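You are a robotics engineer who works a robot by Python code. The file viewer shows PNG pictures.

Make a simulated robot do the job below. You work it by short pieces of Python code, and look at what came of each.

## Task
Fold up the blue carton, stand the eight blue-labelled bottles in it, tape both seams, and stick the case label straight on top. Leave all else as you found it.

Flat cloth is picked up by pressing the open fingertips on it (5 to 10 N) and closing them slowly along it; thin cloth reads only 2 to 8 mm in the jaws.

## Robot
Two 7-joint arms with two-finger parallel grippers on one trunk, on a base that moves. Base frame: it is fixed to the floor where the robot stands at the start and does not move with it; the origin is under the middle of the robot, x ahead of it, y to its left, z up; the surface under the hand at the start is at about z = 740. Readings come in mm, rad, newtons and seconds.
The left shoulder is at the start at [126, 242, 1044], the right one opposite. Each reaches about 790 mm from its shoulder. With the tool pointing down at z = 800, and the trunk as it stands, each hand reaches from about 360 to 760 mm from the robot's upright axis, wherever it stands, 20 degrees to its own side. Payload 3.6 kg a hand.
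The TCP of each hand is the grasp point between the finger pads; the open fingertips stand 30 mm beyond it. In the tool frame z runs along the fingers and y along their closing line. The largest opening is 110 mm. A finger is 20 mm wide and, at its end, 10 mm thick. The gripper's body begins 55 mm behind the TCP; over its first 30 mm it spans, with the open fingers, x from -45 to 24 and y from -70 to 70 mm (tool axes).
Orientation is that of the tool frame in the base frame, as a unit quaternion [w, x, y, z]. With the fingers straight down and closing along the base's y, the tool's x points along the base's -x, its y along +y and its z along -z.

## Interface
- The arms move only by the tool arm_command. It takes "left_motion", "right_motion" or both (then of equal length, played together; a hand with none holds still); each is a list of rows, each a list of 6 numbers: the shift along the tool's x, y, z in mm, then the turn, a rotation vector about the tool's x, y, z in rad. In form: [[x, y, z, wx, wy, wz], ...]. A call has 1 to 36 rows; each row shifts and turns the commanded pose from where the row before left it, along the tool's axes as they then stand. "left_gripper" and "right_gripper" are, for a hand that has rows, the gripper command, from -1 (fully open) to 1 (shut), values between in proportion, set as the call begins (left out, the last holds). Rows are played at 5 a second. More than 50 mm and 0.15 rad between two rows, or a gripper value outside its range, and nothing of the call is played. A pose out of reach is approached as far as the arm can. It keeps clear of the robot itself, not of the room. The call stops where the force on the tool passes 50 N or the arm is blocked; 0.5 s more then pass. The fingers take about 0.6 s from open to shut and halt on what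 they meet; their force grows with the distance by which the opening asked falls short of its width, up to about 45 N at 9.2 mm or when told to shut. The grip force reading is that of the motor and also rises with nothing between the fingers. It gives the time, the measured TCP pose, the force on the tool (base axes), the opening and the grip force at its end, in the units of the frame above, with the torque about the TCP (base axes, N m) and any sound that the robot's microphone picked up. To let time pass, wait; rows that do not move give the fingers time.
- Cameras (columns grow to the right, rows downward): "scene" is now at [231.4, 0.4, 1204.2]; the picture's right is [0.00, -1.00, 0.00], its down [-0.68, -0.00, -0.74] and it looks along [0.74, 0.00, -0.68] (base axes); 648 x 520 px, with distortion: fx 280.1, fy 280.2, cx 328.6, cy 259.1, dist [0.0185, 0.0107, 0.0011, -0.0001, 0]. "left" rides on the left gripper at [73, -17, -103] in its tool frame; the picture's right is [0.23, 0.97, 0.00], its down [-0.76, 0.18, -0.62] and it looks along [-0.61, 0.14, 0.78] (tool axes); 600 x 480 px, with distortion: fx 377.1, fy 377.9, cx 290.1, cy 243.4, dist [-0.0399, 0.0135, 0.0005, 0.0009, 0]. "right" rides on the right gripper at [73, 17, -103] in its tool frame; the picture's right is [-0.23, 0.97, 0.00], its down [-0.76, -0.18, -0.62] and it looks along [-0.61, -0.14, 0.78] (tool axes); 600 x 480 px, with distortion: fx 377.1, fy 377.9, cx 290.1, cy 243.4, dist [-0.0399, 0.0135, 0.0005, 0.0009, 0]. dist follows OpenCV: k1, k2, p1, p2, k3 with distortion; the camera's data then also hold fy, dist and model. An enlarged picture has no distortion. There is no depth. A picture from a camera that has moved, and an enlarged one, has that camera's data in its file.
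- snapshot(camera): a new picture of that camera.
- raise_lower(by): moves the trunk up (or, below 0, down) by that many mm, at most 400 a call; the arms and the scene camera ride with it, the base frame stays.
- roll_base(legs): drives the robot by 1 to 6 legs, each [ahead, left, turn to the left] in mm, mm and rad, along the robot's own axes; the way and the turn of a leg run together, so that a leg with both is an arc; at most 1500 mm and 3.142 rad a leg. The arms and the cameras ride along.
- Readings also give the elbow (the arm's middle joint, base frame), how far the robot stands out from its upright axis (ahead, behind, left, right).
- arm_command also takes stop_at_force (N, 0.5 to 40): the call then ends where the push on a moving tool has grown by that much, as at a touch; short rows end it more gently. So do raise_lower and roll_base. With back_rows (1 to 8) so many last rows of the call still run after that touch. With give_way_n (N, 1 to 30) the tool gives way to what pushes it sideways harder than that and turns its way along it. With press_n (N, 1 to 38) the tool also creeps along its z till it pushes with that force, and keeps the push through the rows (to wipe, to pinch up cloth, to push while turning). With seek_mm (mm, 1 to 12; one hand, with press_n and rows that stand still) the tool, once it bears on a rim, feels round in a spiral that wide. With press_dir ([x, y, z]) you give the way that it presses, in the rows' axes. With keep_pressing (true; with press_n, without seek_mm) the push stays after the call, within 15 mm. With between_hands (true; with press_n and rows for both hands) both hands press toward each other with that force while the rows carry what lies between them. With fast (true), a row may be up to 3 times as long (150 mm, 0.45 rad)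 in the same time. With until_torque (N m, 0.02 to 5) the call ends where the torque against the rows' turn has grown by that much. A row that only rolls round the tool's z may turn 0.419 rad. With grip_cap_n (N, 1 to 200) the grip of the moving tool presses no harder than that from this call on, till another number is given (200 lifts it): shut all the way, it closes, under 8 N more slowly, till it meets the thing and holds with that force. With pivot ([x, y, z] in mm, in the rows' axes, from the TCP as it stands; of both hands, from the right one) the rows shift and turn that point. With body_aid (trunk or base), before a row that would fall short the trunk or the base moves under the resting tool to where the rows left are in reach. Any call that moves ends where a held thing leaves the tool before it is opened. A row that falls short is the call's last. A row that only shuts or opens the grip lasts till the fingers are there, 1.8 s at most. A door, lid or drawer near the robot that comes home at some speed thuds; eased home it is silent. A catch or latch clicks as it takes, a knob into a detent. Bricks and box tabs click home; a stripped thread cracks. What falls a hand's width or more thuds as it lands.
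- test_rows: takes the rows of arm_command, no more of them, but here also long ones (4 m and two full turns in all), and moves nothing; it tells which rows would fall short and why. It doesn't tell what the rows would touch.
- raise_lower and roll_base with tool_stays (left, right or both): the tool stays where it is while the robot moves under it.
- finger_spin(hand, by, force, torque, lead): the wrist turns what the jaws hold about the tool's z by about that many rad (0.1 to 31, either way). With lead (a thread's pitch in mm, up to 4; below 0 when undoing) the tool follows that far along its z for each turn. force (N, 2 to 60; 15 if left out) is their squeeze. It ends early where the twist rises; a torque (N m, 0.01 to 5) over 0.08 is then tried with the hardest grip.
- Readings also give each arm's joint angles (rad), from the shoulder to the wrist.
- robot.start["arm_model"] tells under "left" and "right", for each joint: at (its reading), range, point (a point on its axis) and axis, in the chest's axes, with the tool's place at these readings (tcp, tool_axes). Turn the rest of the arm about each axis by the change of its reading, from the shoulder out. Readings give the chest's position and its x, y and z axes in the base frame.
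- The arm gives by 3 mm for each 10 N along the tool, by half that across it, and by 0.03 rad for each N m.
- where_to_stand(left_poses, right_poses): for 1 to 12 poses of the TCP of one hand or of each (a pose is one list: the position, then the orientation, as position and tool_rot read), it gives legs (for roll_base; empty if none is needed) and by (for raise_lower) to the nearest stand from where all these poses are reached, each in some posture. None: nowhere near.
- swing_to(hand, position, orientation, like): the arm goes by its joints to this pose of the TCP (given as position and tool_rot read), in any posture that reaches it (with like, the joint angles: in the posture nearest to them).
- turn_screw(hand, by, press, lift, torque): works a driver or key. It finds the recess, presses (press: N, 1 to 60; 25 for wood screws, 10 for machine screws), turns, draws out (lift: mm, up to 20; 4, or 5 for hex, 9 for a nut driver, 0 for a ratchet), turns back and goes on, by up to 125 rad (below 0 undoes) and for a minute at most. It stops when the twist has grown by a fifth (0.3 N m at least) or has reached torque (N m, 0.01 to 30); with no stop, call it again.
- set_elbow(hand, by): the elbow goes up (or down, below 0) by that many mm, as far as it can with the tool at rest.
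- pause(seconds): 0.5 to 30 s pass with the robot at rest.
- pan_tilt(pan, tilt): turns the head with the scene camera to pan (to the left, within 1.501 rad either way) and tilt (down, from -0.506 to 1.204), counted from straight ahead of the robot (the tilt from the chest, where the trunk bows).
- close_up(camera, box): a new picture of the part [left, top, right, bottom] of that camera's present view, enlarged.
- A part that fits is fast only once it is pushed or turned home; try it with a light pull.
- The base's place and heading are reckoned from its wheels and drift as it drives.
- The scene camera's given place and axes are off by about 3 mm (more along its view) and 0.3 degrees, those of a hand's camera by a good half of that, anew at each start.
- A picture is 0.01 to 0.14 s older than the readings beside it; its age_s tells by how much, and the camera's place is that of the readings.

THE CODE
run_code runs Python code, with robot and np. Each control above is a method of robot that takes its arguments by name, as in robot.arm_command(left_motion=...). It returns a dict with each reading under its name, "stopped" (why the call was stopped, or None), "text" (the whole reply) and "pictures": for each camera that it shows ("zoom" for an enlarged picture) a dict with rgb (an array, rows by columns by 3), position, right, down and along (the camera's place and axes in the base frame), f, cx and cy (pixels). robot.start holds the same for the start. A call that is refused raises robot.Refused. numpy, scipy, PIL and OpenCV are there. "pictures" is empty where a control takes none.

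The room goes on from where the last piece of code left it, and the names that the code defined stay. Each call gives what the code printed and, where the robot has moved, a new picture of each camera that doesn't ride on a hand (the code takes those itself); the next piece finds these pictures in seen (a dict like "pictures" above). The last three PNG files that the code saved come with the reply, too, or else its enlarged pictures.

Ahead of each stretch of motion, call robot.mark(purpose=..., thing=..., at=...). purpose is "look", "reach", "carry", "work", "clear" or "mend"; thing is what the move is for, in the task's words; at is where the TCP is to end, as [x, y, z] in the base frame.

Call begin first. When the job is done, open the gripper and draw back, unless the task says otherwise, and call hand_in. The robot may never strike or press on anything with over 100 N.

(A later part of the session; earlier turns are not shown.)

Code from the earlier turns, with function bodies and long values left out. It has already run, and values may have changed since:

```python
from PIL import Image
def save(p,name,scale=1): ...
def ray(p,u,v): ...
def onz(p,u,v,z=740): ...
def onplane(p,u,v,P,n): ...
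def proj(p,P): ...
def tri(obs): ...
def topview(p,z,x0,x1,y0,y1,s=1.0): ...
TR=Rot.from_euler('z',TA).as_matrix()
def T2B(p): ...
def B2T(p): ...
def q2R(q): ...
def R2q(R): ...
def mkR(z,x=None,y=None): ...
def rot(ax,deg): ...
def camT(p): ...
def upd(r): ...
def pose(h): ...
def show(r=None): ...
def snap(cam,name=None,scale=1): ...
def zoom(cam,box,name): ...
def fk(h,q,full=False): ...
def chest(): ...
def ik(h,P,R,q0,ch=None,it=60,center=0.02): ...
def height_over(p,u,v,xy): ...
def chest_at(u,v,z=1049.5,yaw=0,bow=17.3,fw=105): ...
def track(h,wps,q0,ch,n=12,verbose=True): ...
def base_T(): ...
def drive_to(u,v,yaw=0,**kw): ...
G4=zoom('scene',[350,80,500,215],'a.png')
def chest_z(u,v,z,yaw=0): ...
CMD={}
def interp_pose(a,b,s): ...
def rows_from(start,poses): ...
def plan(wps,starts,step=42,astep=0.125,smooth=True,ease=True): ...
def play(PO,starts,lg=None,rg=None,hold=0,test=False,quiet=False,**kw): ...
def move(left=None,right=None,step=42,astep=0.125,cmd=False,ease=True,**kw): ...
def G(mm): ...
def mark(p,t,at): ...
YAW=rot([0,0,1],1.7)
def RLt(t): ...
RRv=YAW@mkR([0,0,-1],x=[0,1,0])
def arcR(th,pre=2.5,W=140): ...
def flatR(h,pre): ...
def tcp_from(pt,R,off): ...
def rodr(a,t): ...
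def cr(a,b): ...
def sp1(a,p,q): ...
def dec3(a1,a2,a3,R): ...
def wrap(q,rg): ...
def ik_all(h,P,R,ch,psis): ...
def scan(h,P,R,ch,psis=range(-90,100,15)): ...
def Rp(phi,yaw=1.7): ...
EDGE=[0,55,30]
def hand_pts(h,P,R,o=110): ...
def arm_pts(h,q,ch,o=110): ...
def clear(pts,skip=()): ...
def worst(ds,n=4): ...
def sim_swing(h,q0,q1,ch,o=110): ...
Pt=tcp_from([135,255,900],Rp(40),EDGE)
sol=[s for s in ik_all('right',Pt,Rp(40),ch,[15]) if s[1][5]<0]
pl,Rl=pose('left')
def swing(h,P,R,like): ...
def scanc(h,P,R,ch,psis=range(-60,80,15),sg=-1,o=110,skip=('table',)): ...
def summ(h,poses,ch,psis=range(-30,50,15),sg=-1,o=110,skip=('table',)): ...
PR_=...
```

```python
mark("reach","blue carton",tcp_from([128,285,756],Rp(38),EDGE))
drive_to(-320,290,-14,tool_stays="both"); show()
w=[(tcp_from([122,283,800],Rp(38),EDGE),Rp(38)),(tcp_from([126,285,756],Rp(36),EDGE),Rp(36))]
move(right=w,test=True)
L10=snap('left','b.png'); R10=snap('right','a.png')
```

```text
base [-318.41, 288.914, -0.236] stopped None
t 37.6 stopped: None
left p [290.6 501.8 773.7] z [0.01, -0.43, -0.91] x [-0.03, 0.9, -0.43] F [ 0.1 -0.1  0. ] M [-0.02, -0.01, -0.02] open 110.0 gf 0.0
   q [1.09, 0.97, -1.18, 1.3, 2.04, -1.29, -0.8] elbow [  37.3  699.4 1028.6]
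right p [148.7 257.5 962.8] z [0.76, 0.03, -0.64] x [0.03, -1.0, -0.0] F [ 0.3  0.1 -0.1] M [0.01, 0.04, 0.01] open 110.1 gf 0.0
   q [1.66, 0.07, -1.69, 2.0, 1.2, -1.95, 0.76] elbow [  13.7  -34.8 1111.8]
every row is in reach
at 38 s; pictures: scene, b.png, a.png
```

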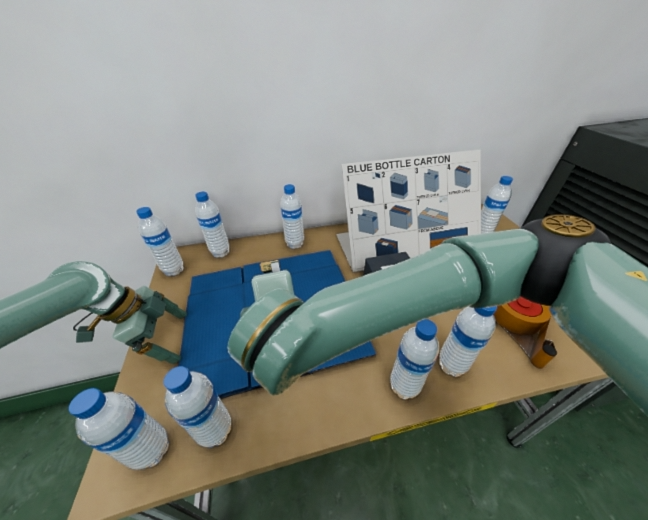

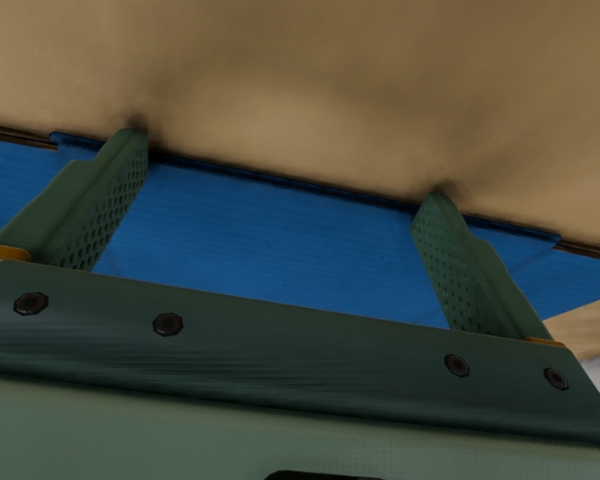

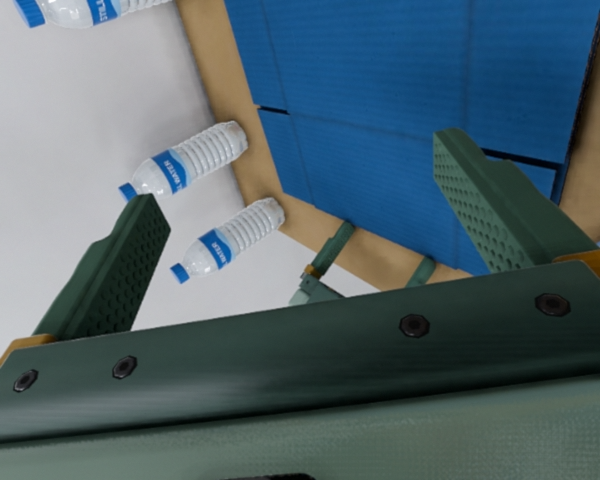

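```python
wl=[([291,498.3,775],RLt(25)),([291,498.3,770.5],RLt(25))]
move(wl,w,hold=2)
R11=snap('right','a.png'); ZR11=zoom('right',[400,60,560,188],'b.png')
```

```text
t 40.1 stopped: None
left p [291.6 499.3 773.2] z [0.02, -0.43, -0.9] x [-0.03, 0.9, -0.43] F [-1.4  0.9  4.9] M [-0.06, 0.07, -0.04] open 110.0 gf 0.1
   q [1.09, 0.96, -1.18, 1.29, 2.04, -1.29, -0.8] elbow [  34.9  698.5 1026.7]
right p [134.3 281.5 818.4] z [0.81, 0.02, -0.59] x [0.03, -1.0, 0.0] F [ 0.3 -0.2  0. ] M [0.03, -0.0, 0.0] open 110.1 gf 0.0
   q [1.4, -0.05, -1.99, 1.77, 0.76, -1.81, 0.88] elbow [  -3.5    4.9 1024.7]
  >> left_mean force: [-1.43, 0.49, 4.98]
  >> right_mean force: [0.27, 0.22, 0.05]
  >> left joints allow a turn about the tool's z of: [2.269, -4.363]
  >> right joints allow a turn about the tool's z of: [3.316, -4.363]
at 40 s; pictures: scene, a.png, b.png
```

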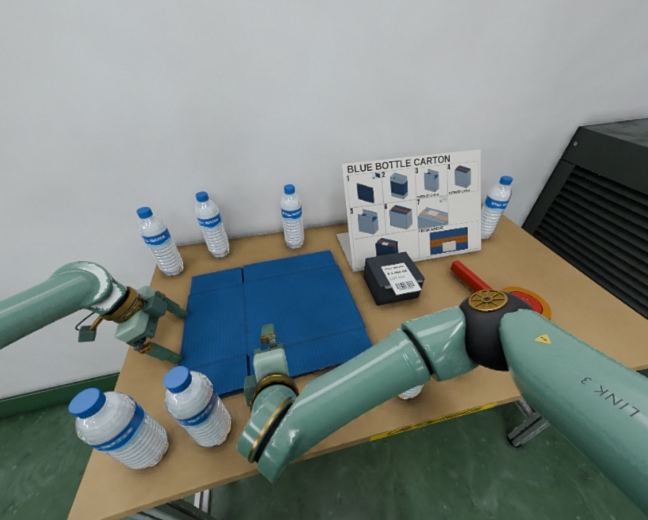

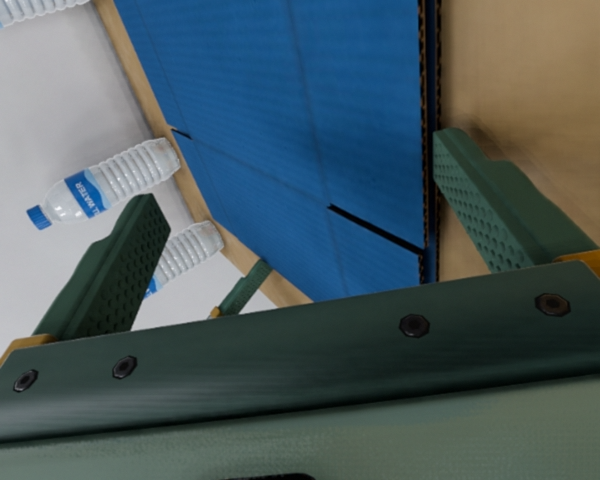

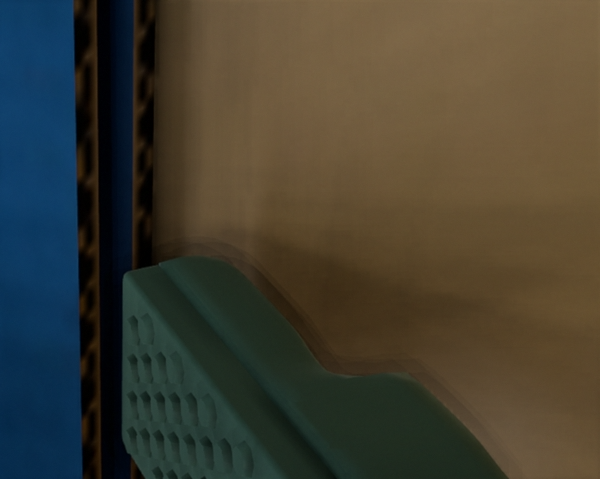

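```python
np.set_printoptions(precision=1,suppress=True)
b=onz(ZR11,154,200,740);print('bottom low',b)
n=YAW@np.array([1,0,0.])
for nm,x in(('bot top',133),('top under',99),('top top',77)): print(nm,onplane(ZR11,x,200,b,n))
P,R=pose('right')
for off in([10,55,30],[10,65,30],[-10,55,30]): print(off,P+R@np.array(off),proj(ZR11,P+R@np.array(off)))
for uv in[(123,274),(158,265),(205,256),(228,259),(325,372),(400,375)]:
    X=onplane(ZR11,*uv,P+10*R[:,0],R[:,0]);print(uv,R.T@(X-P))
for uv in[(447,128),(466,131),(488,159),(510,160),(560,207),(598,250),(433,133),(490,270)]:
    X=onplane(R11,*uv,P+10*R[:,0],R[:,0]);print(uv,R.T@(X-P))
print('slot',onz(R11,425,248,751.5),onz(R11,330,204,751.5),'crease',onz(R11,299,100,751.5))
```

```text
bottom low [134.6 273.6 740. ]
bot top [134.6 272.2 743.5]
top under [134.7 270.1 748.9]
top top [134.7 268.7 752.3]
[10, 55, 30] [126.4 271.1 756.3] [[119.7 253.4]]
[10, 65, 30] [120.5 270.9 748.2] [[225.2 230.6]]
[-10, 55, 30] [125.9 291.1 756.2] [[119.1 430.5]]
(123, 274) [10.  54.  25.4]
(158, 265) [10.  57.3 25.7]
(205, 256) [10.  61.6 25.5]
(228, 259) [10.  63.2 23.9]
(325, 372) [10.  62.6  0.4]
(400, 375) [10.  67.2 -2.2]
(447, 128) [10.  59.1 26.5]
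(466, 131) [10.  63.7 21.3]
(488, 159) [10.  62.7  0.7]
(510, 160) [10.  67.8 -2.2]
(560, 207) [ 10.   68.3 -27.1]
(598, 250) [ 10.   67.5 -42.8]
(433, 133) [10.  53.8 24.9]
(490, 270) [ 10.   45.7 -43.4]
slot [132.5 336.4 751.5] [203.8 340.8 751.5] crease [215.3 277.1 751.5]
at 40 s; pictures: none, as the robot has not moved
```

```python
def edge(): P,R=pose('right'); return P+R@np.array(EDGE,float)
def E(u,z,phi,v=283): return (tcp_from([u,v,z],Rp(phi),EDGE),Rp(phi))
mark("work","blue carton",E(138,746.6,45)[0])
move(right=[E(129,749,45)],quiet=True);print(edge())
move(right=[E(131,746.4,45),E(137.5,746.4,45)],step=1.5,ease=False,hold=1);print(edge())
ZR12=zoom('right',[380,60,540,188],'b.png')
```

```text
[129.8 284.9 748.3]
t 42.6 stopped: None
left p [291.7 499.2 773.2] z [0.01, -0.43, -0.9] x [-0.03, 0.9, -0.43] F [-0.4  0.4  4.3] M [-0.07, 0.11, -0.01] open 110.0 gf 0.1
   q [1.09, 0.96, -1.18, 1.29, 2.04, -1.29, -0.8] elbow [  36.8  697.1 1026.3]
right p [152.2 284.8 807. ] z [0.7, 0.02, -0.71] x [0.03, -1.0, 0.0] F [-3.3 -1.7  2.7] M [-0.07, 0.29, 0.07] open 110.1 gf 0.0
   q [1.44, -0.06, -1.95, 1.66, 0.9, -1.63, 0.7] elbow [  -1.    10.3 1037.5]
  >> right joints allow a turn about the tool's z of: [3.316, -4.014]
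[133.9 284.1 747.1]
at 43 s; pictures: scene, b.png
```

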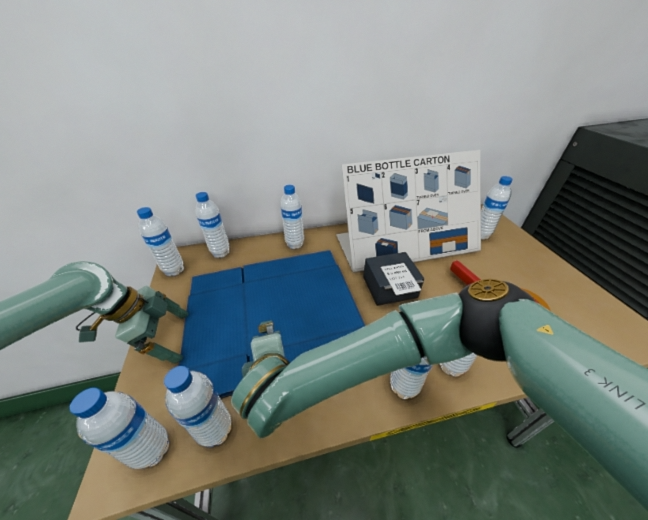

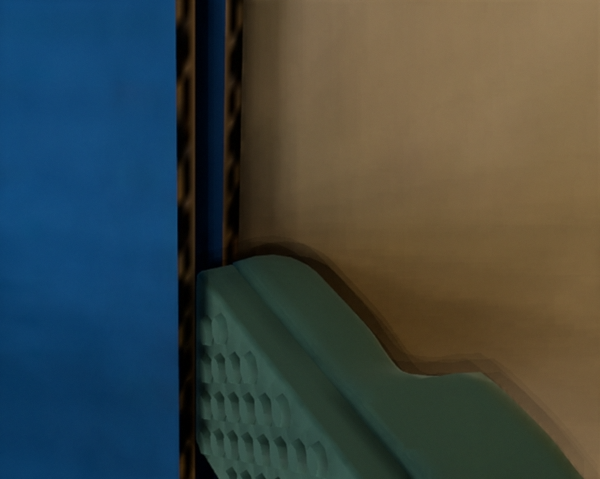

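```python
wl=[([291,497,765],RLt(25))]
move(left=wl,cmd=True,step=3,ease=False,quiet=True)
PO={'right':[E(137.5,747.4,45),E(138.3,747.6,45),E(139,750,42),E(140,753,35),E(140.5,755,29),E(141,756,23),E(142,756.5,17),E(145,756.5,14)]}
play(PO,{'right':CMD['right']},hold=2);print(edge())
ZR12=zoom('right',[380,60,540,188],'b.png');R12=snap('right','a.png')
```

```text
t 45.3 stopped: None
left p [293.6 498.8 771.2] z [0.02, -0.43, -0.9] x [-0.03, 0.9, -0.43] F [-0.8  1.5 14.5] M [-0.18, 0.18, 0.11] open 110.0 gf 0.0
   q [1.09, 0.96, -1.17, 1.28, 2.04, -1.29, -0.8] elbow [  37.2  694.9 1029.2]
right p [127.9 283.  817.7] z [0.97, 0.03, -0.24] x [0.03, -1.0, 0.0] F [-1.  -0.1 -1.4] M [-0.05, 0.09, 0.03] open 110.1 gf 0.1
   q [1.27, -0.08, -2.13, 1.69, 0.39, -2.03, 1.1] elbow [-22.   17.7 985.9]
  >> left_mean force: [-0.45, 2.24, 14.43]
  >> right_mean force: [-1.37, -0.36, -1.65]
  >> right joints allow a turn about the tool's z of: [3.142, -4.538]
[143.8 283.3 757.1]
at 45 s; pictures: scene, b.png, a.png
```

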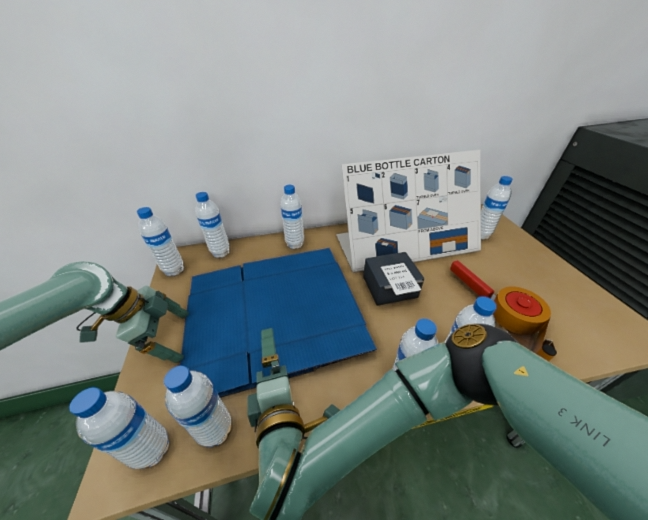

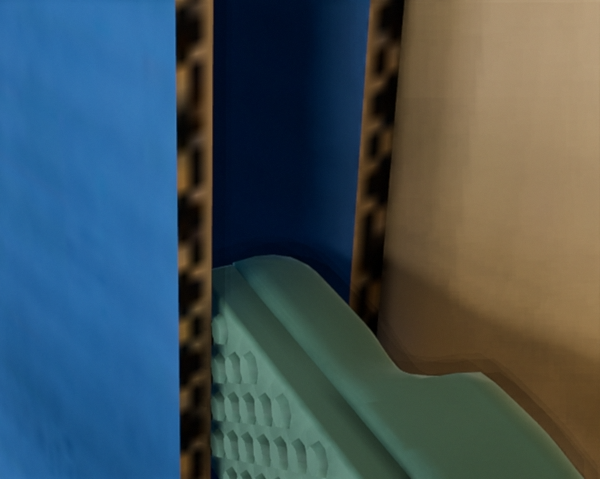

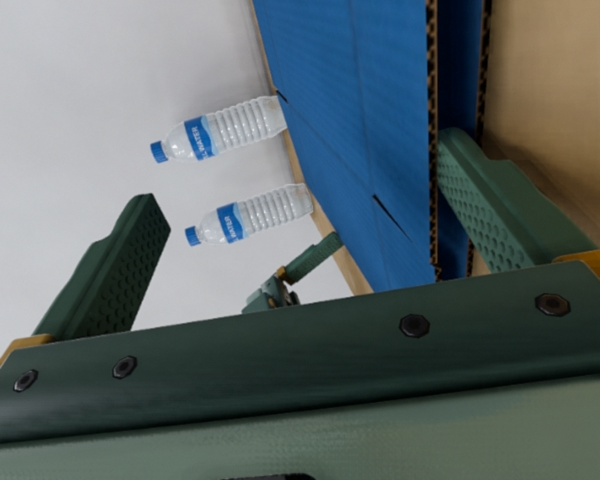

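```python
mark("work","blue carton",E(215,757,12,285)[0])
move(right=[E(160,756.5,12,283.5),E(215,757,12,285)],cmd=True,step=6,stop_at_force=8,hold=2);print(edge())
R12=snap('right','a.png'); zoom('scene',[160,230,400,422],'b.png');
```

```text
t 48.8 stopped: None
left p [292.9 497.2 773.5] z [0.03, -0.43, -0.9] x [-0.03, 0.9, -0.43] F [ 0.9  1.4 12.4] M [-0.13, -0.15, 0.08] open 110.0 gf 0.0
   q [1.08, 0.96, -1.17, 1.29, 2.03, -1.27, -0.81] elbow [  36.   694.4 1030.3]
right p [195.5 284.2 816.5] z [0.98, 0.03, -0.21] x [0.03, -1.0, 0.01] F [-1.8 -1.3 -2.1] M [-0.06, -0.03, 0.11] open 110.1 gf 0.1
   q [1.35, -0.14, -2.15, 1.46, 0.33, -1.76, 1.05] elbow [  -8.8   36.  1010.6]
  >> left_mean force: [1.36, 1.33, 12.55]
  >> right_mean force: [-0.8, -1.57, -2.39]
  >> right joints allow a turn about the tool's z of: [2.967, -4.363]
[213.1 284.4 756.4]
at 49 s; pictures: scene, a.png, b.png
```

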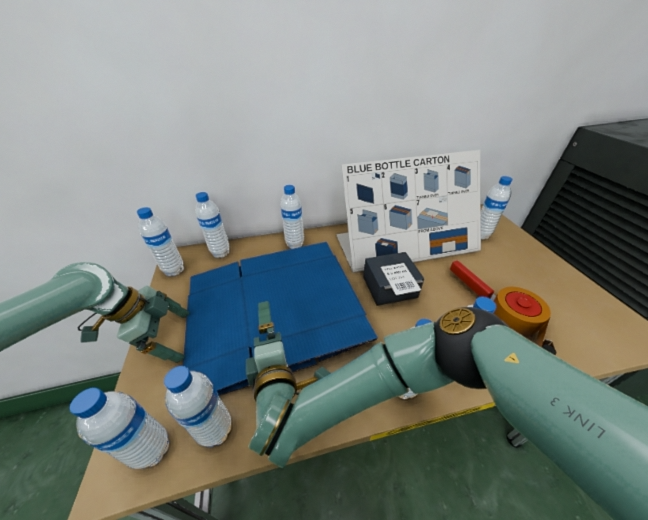

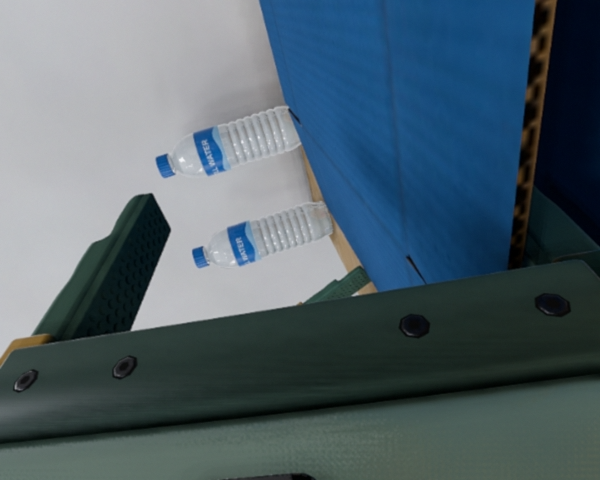

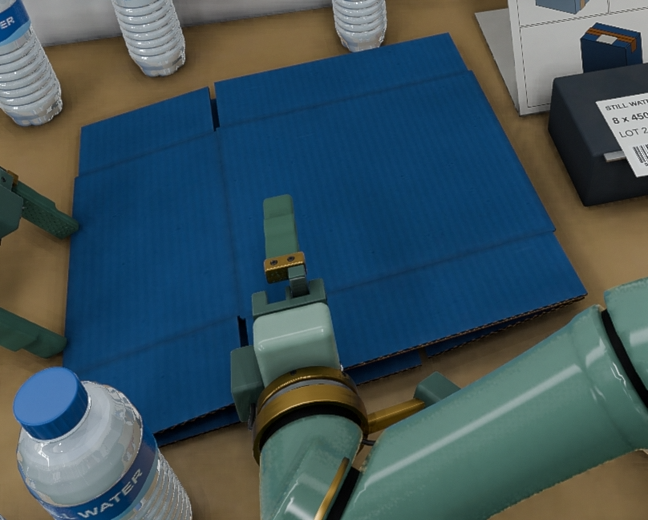

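```python
R13=snap('right'); S13=zoom('scene',[160,230,400,422],'b.png')
P,R=pose('right')
for uv in[(548,20),(526,230)]:
    X=onplane(R13,*uv,P+54*R[:,1],R[:,1]);print('edge',X,R.T@(X-P))
print('slot end',tri([(R13,407,256),(S13,238,317)]))
print('far slot',tri([(R13,288,106),(S13,217,128)]))
for z in(752,765,775,785): print(z,'Cnear',onz(S13,557,231,z),'Cfar',onz(S13,473,71,z),'flapC',onz(S13,588,295,z),'slot',onz(S13,238,317,z))
print('A',onz(S13,76,178,746),'Bf',onz(S13,423,365,742))
```

```text
edge [149.1 228.  772.1] [ 54.4  54.  -37.5]
edge [143.7 266.6 772.7] [ 15.6  54.  -41.8]
slot end (array([215.1, 335.1, 768.2]), [2.1, 2.1])
far slot (array([437.8, 340.9, 774.3]), [7.6, 7.6])
752 Cnear [249.1  53.5 752. ] Cfar [482.8  70.8 752. ] flapC [179.8  50.4 752. ] slot [228.1 336.8 752. ]
765 Cnear [239.9  57.9 765. ] Cfar [468.1  74.8 765. ] flapC [172.3  54.9 765. ] slot [219.4 334.6 765. ]
775 Cnear [232.8  61.4 775. ] Cfar [456.9  78.  775. ] flapC [166.4  58.4 775. ] slot [212.7 333.  775. ]
785 Cnear [225.7  64.8 785. ] Cfar [445.6  81.1 785. ] flapC [160.6  61.9 785. ] slot [206.  331.3 785. ]
A [425.4 487.7 746. ] Bf [156.7 197.2 742. ]
at 49 s; pictures: b.png
```

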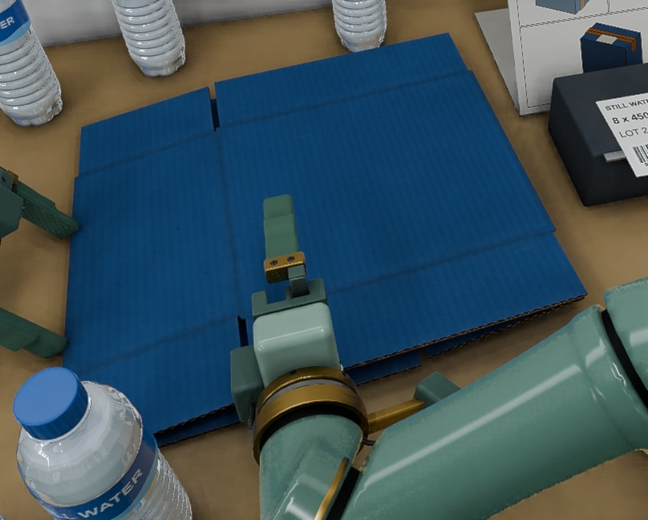

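```python
def E(u,z,phi,v=283,yaw=1.7): return (tcp_from([u,v,z],Rp(phi,yaw),EDGE),Rp(phi,yaw))
move(right=[E(229,762,7,286,3.5)],cmd=True,step=4,astep=0.03,ease=False,hold=2);print(edge())
R14=snap('right','a.png')
```

```text
t 50.1 stopped: None
left p [292.9 496.8 773.3] z [0.02, -0.43, -0.9] x [-0.02, 0.9, -0.43] F [ 2.3  0.3 13. ] M [-0.13, -0.02, -0.08] open 109.9 gf 0.0
   q [1.08, 0.95, -1.17, 1.28, 2.03, -1.28, -0.81] elbow [  38.   692.2 1027.3]
right p [204.4 287.  819.3] z [0.99, 0.06, -0.12] x [0.06, -1.0, -0.0] F [-0.7 -0.7 -2.1] M [-0.02, -0.06, 0.05] open 110.1 gf 0.1
   q [1.33, -0.14, -2.17, 1.41, 0.21, -1.74, 1.08] elbow [ -13.9   34.5 1001.8]
  >> left_mean force: [2.16, 0.58, 12.04]
  >> right_mean force: [-0.77, -0.7, -1.96]
  >> right joints allow a turn about the tool's z of: [2.967, -4.363]
[227.4 288.6 761. ]
at 50 s; pictures: scene, a.png
```

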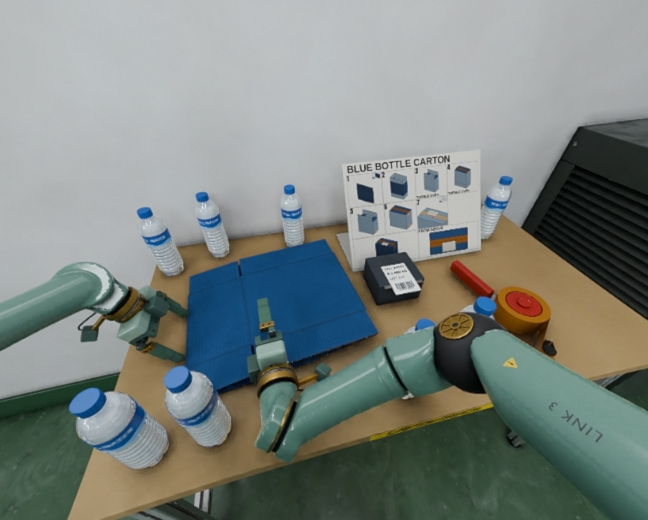

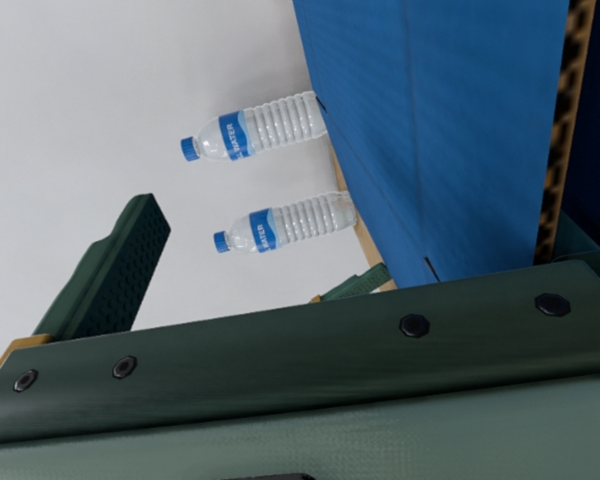

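```python
P,R=pose('right')
for uv in[(591,20),(557,230)]:
    X=onplane(R14,*uv,P+54*R[:,1],R[:,1]);print('edge',X,R.T@(X-P))
S14=zoom('scene',[160,230,400,422],'b.png'); L14=snap('left','a.png')
```

```text
edge [155.2 226.2 771.2] [ 57.8  54.  -46.5]
edge [149.6 258.8 771.8] [ 25.   54.  -50.2]
at 50 s; pictures: b.png, a.png
```

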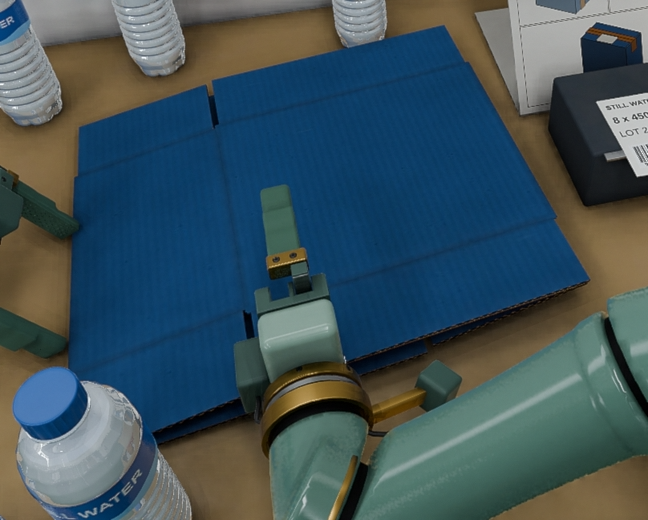

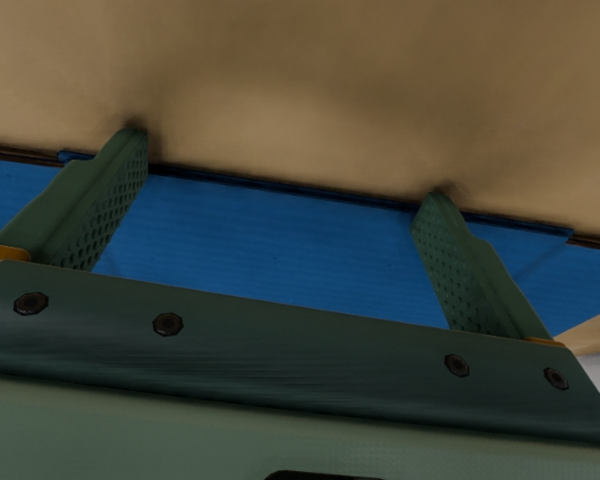

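```python
a=onz(L14,59,152,746.5);b=onz(L14,573,230,746.5);print(a,b,np.degrees(np.arctan2(b[1]-a[1],b[0]-a[0])))
P,R=pose('left')
for y in(60,-60): print('inner',P+R@np.array([-10,y,30]),'outer',P+R@np.array([10,y,30]))
for z in(768,775): print(z,'Cnear',onz(S14,556,218,z),'Cfar',onz(S14,470,63,z),'flapC',onz(S14,591,282,z),'slot',onz(S14,243,312,z),'farslot',onz(S14,216,125,z))
```

```text
[203.5 471.  746.5] [421.7 494.7 746.5] 6.194334002524586
inner [353.9 476.8 751.3] outer [353.4 494.9 742.6]
inner [233.9 472.9 749.9] outer [233.4 490.9 741.2]
768 Cnear [251.5  55.2 768. ] Cfar [478.4  75.7 768. ] flapC [181.6  49.2 768. ] slot [221. 330. 768.] farslot [444.5 349.5 768. ]
775 Cnear [246.4  57.6 775. ] Cfar [470.3  77.9 775. ] flapC [177.4  51.8 775. ] slot [216.2 328.9 775. ] farslot [436.9 348.1 775. ]
at 50 s; pictures: none, as the robot has not moved
```

```python
mark("work","blue carton",[198,298,816])
PO={'right':[([201,288,817.5],Rp(3,5)),([199,291,816],Rp(0,6.2)),([198.5,295,816],Rp(0,6.2)),([198,300,816],Rp(0,6.2))]}
PO={'right':[(np.array(p,float),R) for p,R in PO['right']]}
play(PO,{'right':CMD['right']},rg=1,grip_cap_n=60,hold=4)
R15=snap('right','a.png'); S15=zoom('scene',[160,215,420,423],'b.png'); L15=snap('left','c.png')
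```

```text
t 51.8 stopped: None
left p [294.4 498.2 772.1] z [0.04, -0.44, -0.9] x [-0.03, 0.9, -0.44] F [ 0.4  2.4 13. ] M [-0.19, -0.4, 0.26] open 110.0 gf 0.7
   q [1.08, 0.96, -1.17, 1.3, 2.02, -1.26, -0.8] elbow [  34.9  697.4 1029.8]
right p [195.2 300.1 815.1] z [1.0, 0.09, -0.0] x [0.09, -1.0, 0.02] F [-3.2 -3.8  0.1] M [-0.45, 0.03, -0.25] open 3.1 gf 44.2
   q [1.24, -0.16, -2.16, 1.33, 0.03, -1.76, 1.08] elbow [-26.6  43.  979. ]
  >> left_mean force: [0.06, 1.96, 13.03]
  >> right_mean force: [-1.96, -4.97, -0.09]
  >> right joints allow a turn about the tool's z of: [2.618, -4.363]
at 52 s; pictures: scene, a.png, b.png, c.png
```

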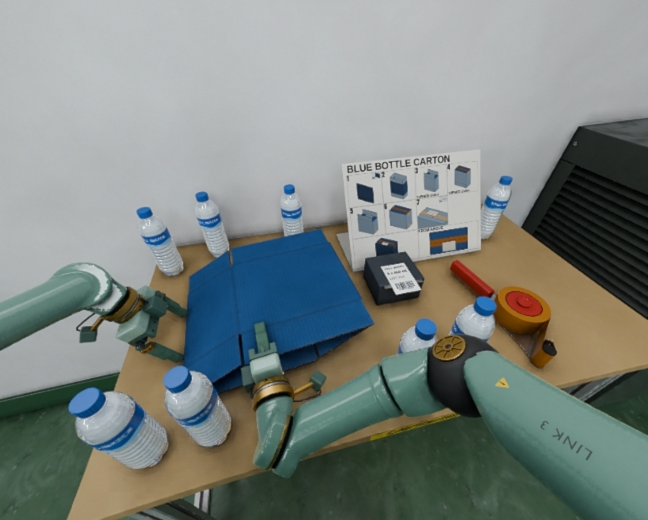

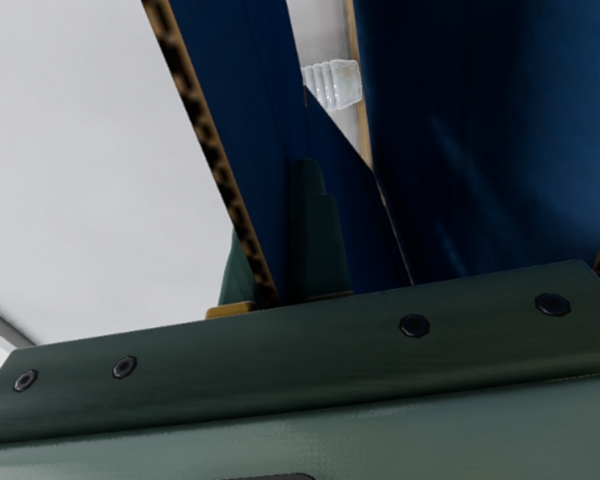

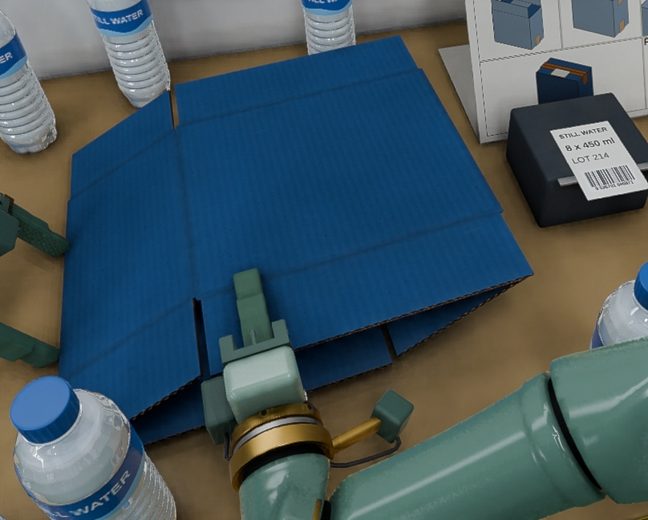

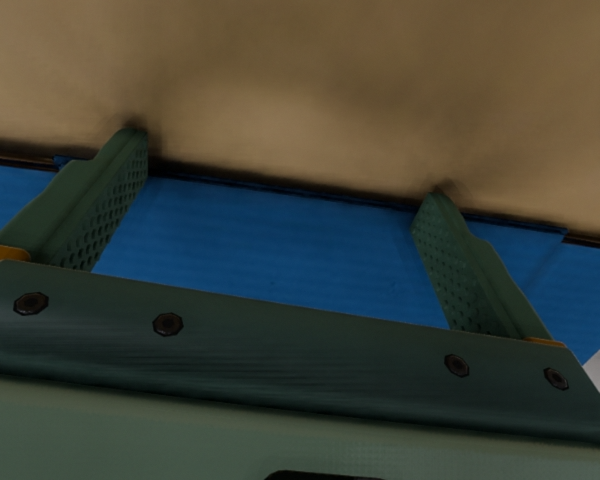

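```python
P,R=pose('right')
pts={'Dn':(197,299),'Df':(177,127),'Cn':(503,211),'Cf':(422,68),'flapC':(534,275),'flapD':(209,374),'farflapC':(400,36),'farflapD':(176,84)}
M={k:onz(S15,*uv,816.6) for k,uv in pts.items()}
for k,X in M.items(): print(k,X,R.T@(X-P))
print('yaw',np.degrees(np.arctan2(M['Cn'][0]-M['Dn'][0],M['Dn'][1]-M['Cn'][1])),np.degrees(np.arctan2(M['Df'][1]-M['Dn'][1],M['Df'][0]-M['Dn'][0])))
a=onz(L15,53,158,745);b=onz(L15,567,228,745);print(a,b,np.degrees(np.arctan2(b[1]-a[1],b[0]-a[0])), R.T@(a-P),R.T@(b-P))
print('B',onz(S15,392,364,743),onz(S15,397,355,745))
```

```text
Dn [217.7 342.7 816.6] [-40.3  -2.3  26.4]
Df [435.5 361.9 816.6] [-38.7  -2.9 245. ]
Cn [247.8  70.8 816.6] [233.3   2.3  30.5]
Cf [472.3  91.7 816.6] [233.7   1.6 256.1]
flapC [175.   68.2 816.6] [229.    2.5 -42.1]
flapD [148.9 334.4 816.6] [-38.5  -2.  -42.9]
farflapC [540.  102.5 816.6] [229.4   1.4 324.4]
farflapD [508.8 364.1 816.6] [-34.   -3.  318.2]
yaw 6.310763786531794 5.030588381421897
[201.6 466.9 745. ] [421.7 495.6 745. ] 7.415875799281587 [-166.6   67.2   22.4] [-174.2   66.4  244.2]
B [165.  193.8 743. ] [171.1 188.  745. ]
at 52 s; pictures: none, as the robot has not moved
```

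```python
def openpose(th,r,tilt,yaw,PRxy,lift=3):
    t=np.radians(th);Y=rot([0,0,1],yaw)
    PR=np.array([PRxy[0],PRxy[1],741.5+143*np.sin(t)+lift])
    Q=PR+Y@np.array([116,39+r*np.cos(t)+1.5*np.sin(t),-r*np.sin(t)+1.5*np.cos(t)])
    RL=Y@mkR([0,-np.sin(np.radians(tilt)),-np.cos(np.radians(tilt))],x=[0,1,0])
    return (Q-RL@np.array([-10,0,30]),RL),(PR,Rp(0,yaw-0.3))
print(openpose(29,133,25,5.5,(196,300))[0][0],pose('left')[0],openpose(29,133,25,5.5,(196,300))[1][0])
seq=[(30,128,26,5.5),(33,120,27,5.5),(38,113,28,5.2),(45,108,30,5),(52,108,32,4.6),(60,108,34,4.2),(68,108,37,3.8),(76,108,40,3.4),(84,108,43,3),(90,108,45,2.6),(95,108,47,2.3),(99,108,48,2)]
PP=[openpose(th,r,ti,y,(196,301)) for th,r,ti,y in seq]
PO={'left':[p[0] for p in PP],'right':[p[1] for p in PP]}
print(PO['left'][-1][0],PO['right'][-1][0])
play(PO,CMD,test=True)
ch=chest();summ('left',PO['left'][::4]+PO['left'][-1:],ch);summ('right',PO['right'][-1:],ch,o=3)
```

```text
[294.4 488.1 773.6] [294.4 498.2 772.1] [196.  300.  813.8]
[310.1 357.6 791.5] [196.  301.  885.7]
every row is in reach
   l -30:B482/1.0 -15:B498/0.9 0:B4109/0.7 15:B4109/0.5 30:B4109/0.2 q4=1.32
   l -30:B471/0.9 -15:B488/0.8 0:B4104/0.6 15:B4114/0.4 30:B4116/0.1 q4=1.32
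   l -30:B452/0.8 -15:B470/0.6 0:B485/0.4 15:B498/0.1 q4=1.23
   l -30:B438/0.7 -15:B457/0.5 0:B473/0.3 45:B4105/0.0 q4=1.16
   r -30:b3=27/0.3 -15:b3=27/0.4 0:b3=27/0.4 15:b3=27/0.4 30:b3=27/0.3 45:b3=27/0.2 q4=1.52
at 52 s; pictures: scene
```

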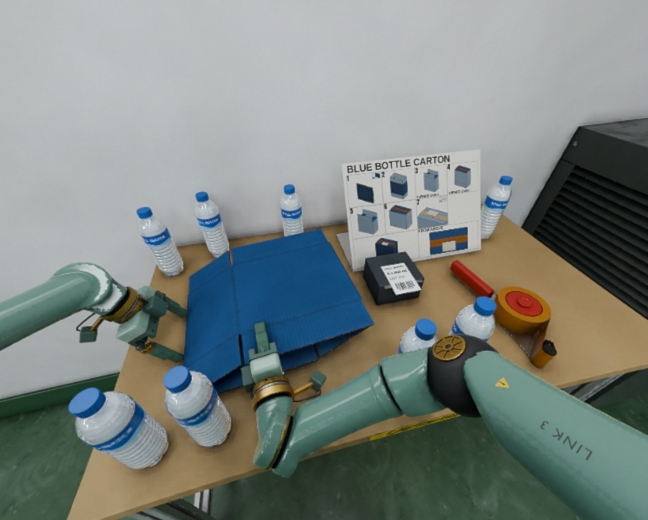

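```python
mark("work","blue carton",PO['right'][-1][0])
first=(pose('left')[0]+[0,-3,2],PO['left'][0][1])
PO1={'left':[first]+PO['left'][:7],'right':[PO['right'][0]]+PO['right'][:7]}
play(PO1,CMD,hold=2)
L16=snap('left','a.png');R16=snap('right','b.png')
```

```text
t 54.1 stopped: None
left p [305.4 417.9 795.1] z [0.05, -0.59, -0.81] x [-0.03, 0.81, -0.59] F [-0.2  3.1 -0.4] M [-0.11, -0.0, -0.14] open 109.9 gf 0.2
   q [1.08, 0.85, -1.11, 1.3, 2.06, -1.19, -0.78] elbow [  51.7  670.1 1011.1]
right p [193.  299.6 878.2] z [1.0, 0.05, 0.0] x [0.05, -1.0, 0.01] F [ 0.6 -3.7  0.6] M [-0.12, -0.08, -0.34] open 3.1 gf 45.1
   q [1.3, -0.11, -2.03, 1.52, 0.12, -1.88, 0.98] elbow [-16.2  27.7 999.2]
  >> left_mean force: [0.88, 9.67, -12.23]
  >> right_mean force: [-0.65, -10.18, 11.2]
  >> left joints allow a turn about the tool's z of: [2.269, -4.189]
  >> right joints allow a turn about the tool's z of: [2.967, -4.538]
at 54 s; pictures: scene, a.png, b.png
```

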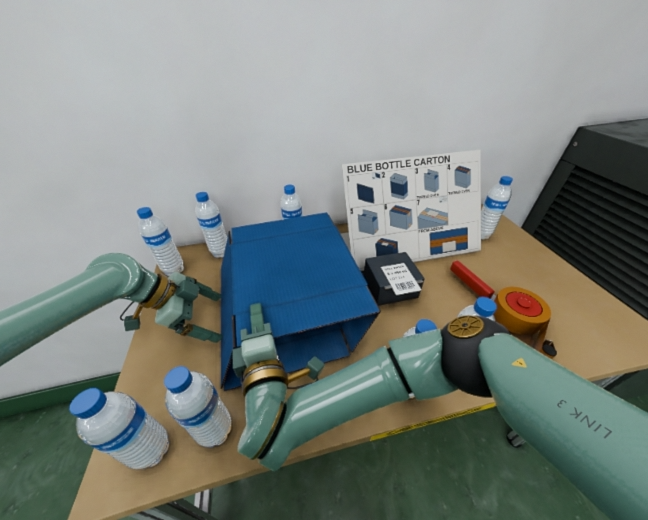

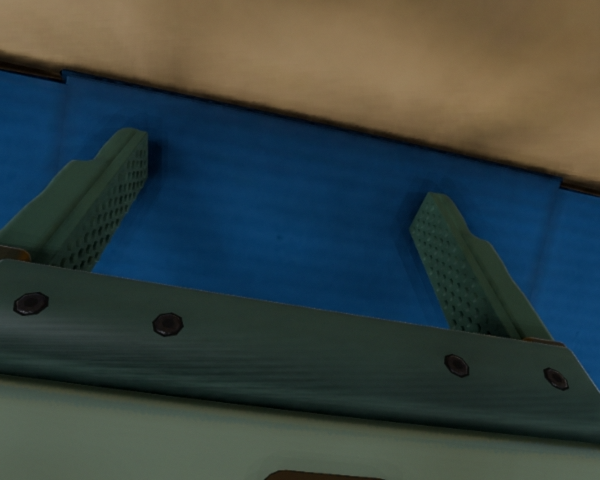

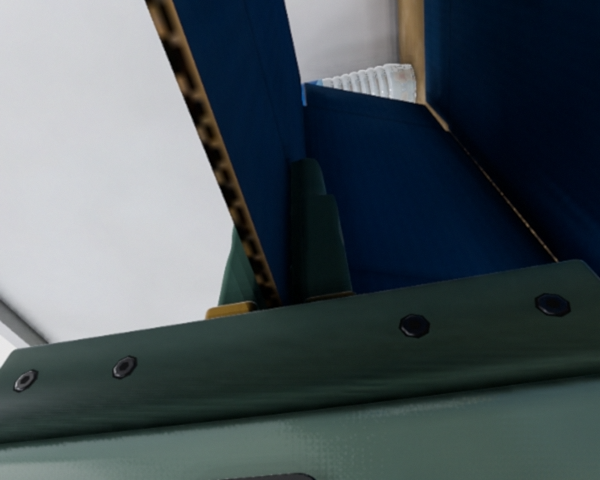

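```python
seq=[(72,108,38.5,3.6),(76,108,40,3.4),(80,108,41.5,3.2),(84,108,43,3),(88,108,44.5,2.8),(92,108,46,2.5),(96,108,47,2.3),(99,108,48,2.1),(101,108,48,2)]
PP=[openpose(th,r,ti,y,(196,301)) for th,r,ti,y in seq]
PO={'left':[p[0] for p in PP],'right':[p[1] for p in PP]}
play(PO,CMD,hold=3)
L16=snap('left','a.png');R16=snap('right','b.png');S16=zoom('scene',[170,190,420,400],'c.png')
```

```text
t 56.6 stopped: None
left p [311.8 357.3 790.9] z [0.03, -0.74, -0.67] x [-0.02, 0.67, -0.74] F [-0.4  5.6 -0.4] M [0.09, -0.04, -0.26] open 110.0 gf 0.0
   q [1.02, 0.7, -1.02, 1.16, 2.18, -1.16, -0.96] elbow [ 56.3 630.8 987. ]
right p [195.2 300.4 885.4] z [1.0, 0.02, 0.0] x [0.02, -1.0, 0.01] F [ 1.3 -5.   0.9] M [-0.28, 0.01, -0.25] open 3.1 gf 45.2
   q [1.29, -0.12, -2.0, 1.52, 0.14, -1.91, 0.96] elbow [-19.   30.6 996.3]
  >> left_mean force: [-0.91, 4.68, -0.79]
  >> right_mean force: [0.53, -4.81, 0.44]
  >> left joints allow a turn about the tool's z of: [2.094, -4.363]
  >> right joints allow a turn about the tool's z of: [2.967, -4.538]
at 57 s; pictures: scene, a.png, b.png, c.png
```

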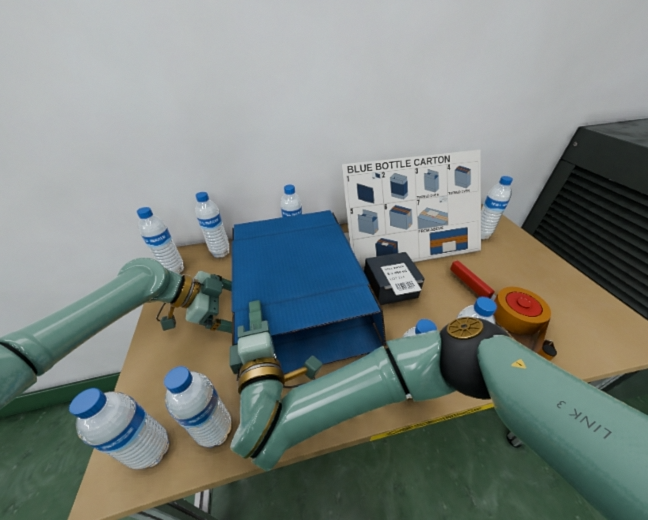

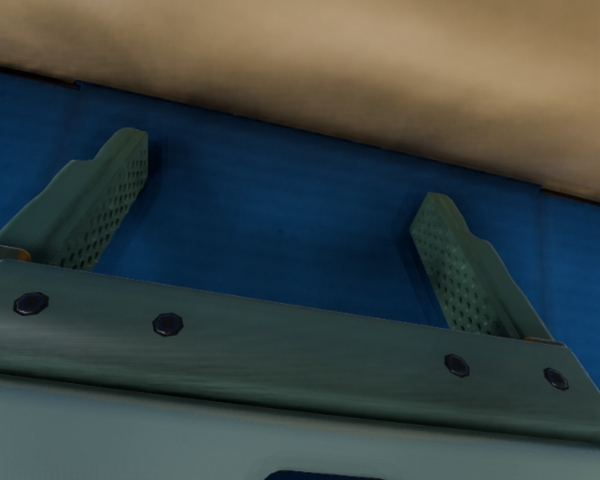

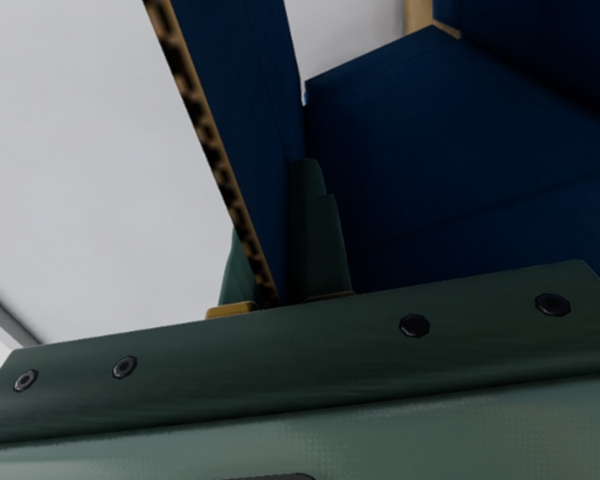

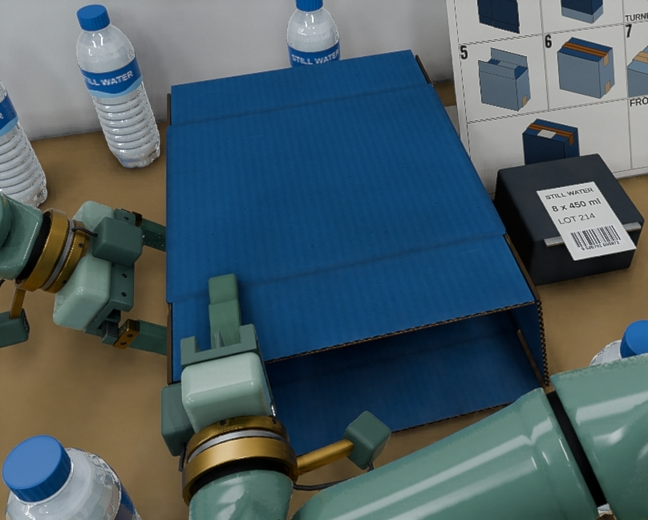

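```python
def theta_from(img,top,bot,zt=319):
    P,R=pose('right');a=R.T@(onplane(img,*top,P+zt*R[:,2],R[:,2])-P);b=R.T@(onplane(img,*bot,P+zt*R[:,2],R[:,2])-P)
    print(a,b,'len',np.linalg.norm(b-a),'theta',np.degrees(np.arctan2(b[1]-a[1],a[0]-b[0])))
theta_from(R16,(305,81),(433,25))
PP=[openpose(th,108,48,2,(196,301)) for th in(98,94,90,86,84)]
PO={'left':[(p[0][0]*[1,1,0]+[0,0,CMD['left'][0][2]],p[0][1]) for p in PP]}
play(PO,CMD,hold=4)
R17=snap('right','b.png');L17=snap('left','a.png')
```

```text
[-42.4   7.9 319. ] [-18.7 142.7 319. ] len 136.90708672319514 theta 99.98970161979001
t 58.5 stopped: None
left p [309.8 385.8 790.8] z [0.03, -0.74, -0.67] x [-0.02, 0.67, -0.74] F [0.  0.3 0.1] M [-0.0, -0.01, -0.04] open 110.0 gf 0.0
   q [1.01, 0.76, -1.02, 1.16, 2.25, -1.18, -1.0] elbow [ 51.7 649.9 989.1]
right p [194.2 301.6 887.4] z [1.0, 0.03, 0.01] x [0.03, -1.0, 0.0] F [-0.1 -2.   4.3] M [-0.03, -0.02, -0.08] open 3.1 gf 45.1
   q [1.29, -0.12, -2.0, 1.53, 0.13, -1.91, 0.96] elbow [-19.3  28.9 997.5]
  >> left_mean force: [-0.41, -0.16, 0.14]
  >> right_mean force: [0.19, -2.42, 4.19]
  >> left joints allow a turn about the tool's z of: [2.094, -4.363]
at 59 s; pictures: scene, b.png, a.png
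```

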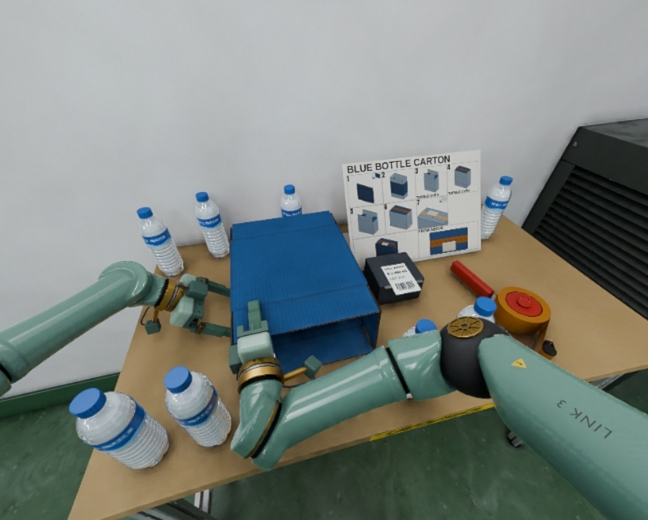

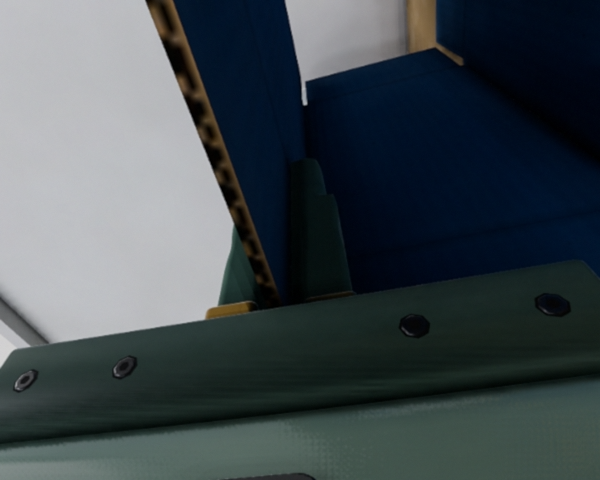

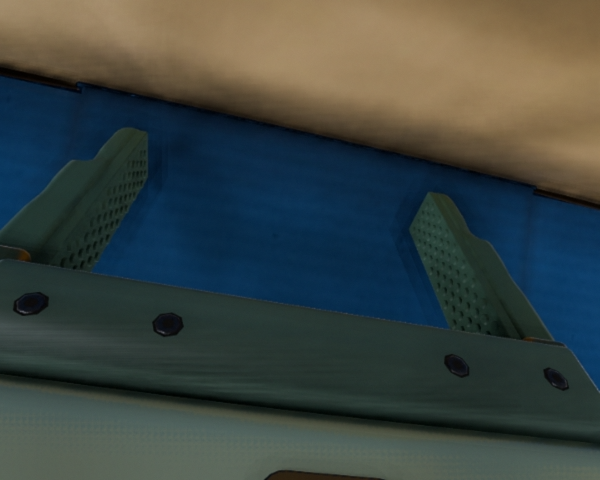

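```python
theta_from(R17,(305,81),(437,47))
G17=zoom('scene',[440,245,580,375],'a.png')
im=topview(G4,742,20,420,-420,-170,2.0);Image.fromarray(im).save('b.png')
im=topview(G4,795,20,420,-420,-170,2.0);Image.fromarray(im).save('c.png')
```

```text
[-41.6   6.6 319. ] [-39.3 144.8 319. ] len 138.2660481450294 theta 90.92736032553073
at 59 s; pictures: a.png, b.png, c.png
```

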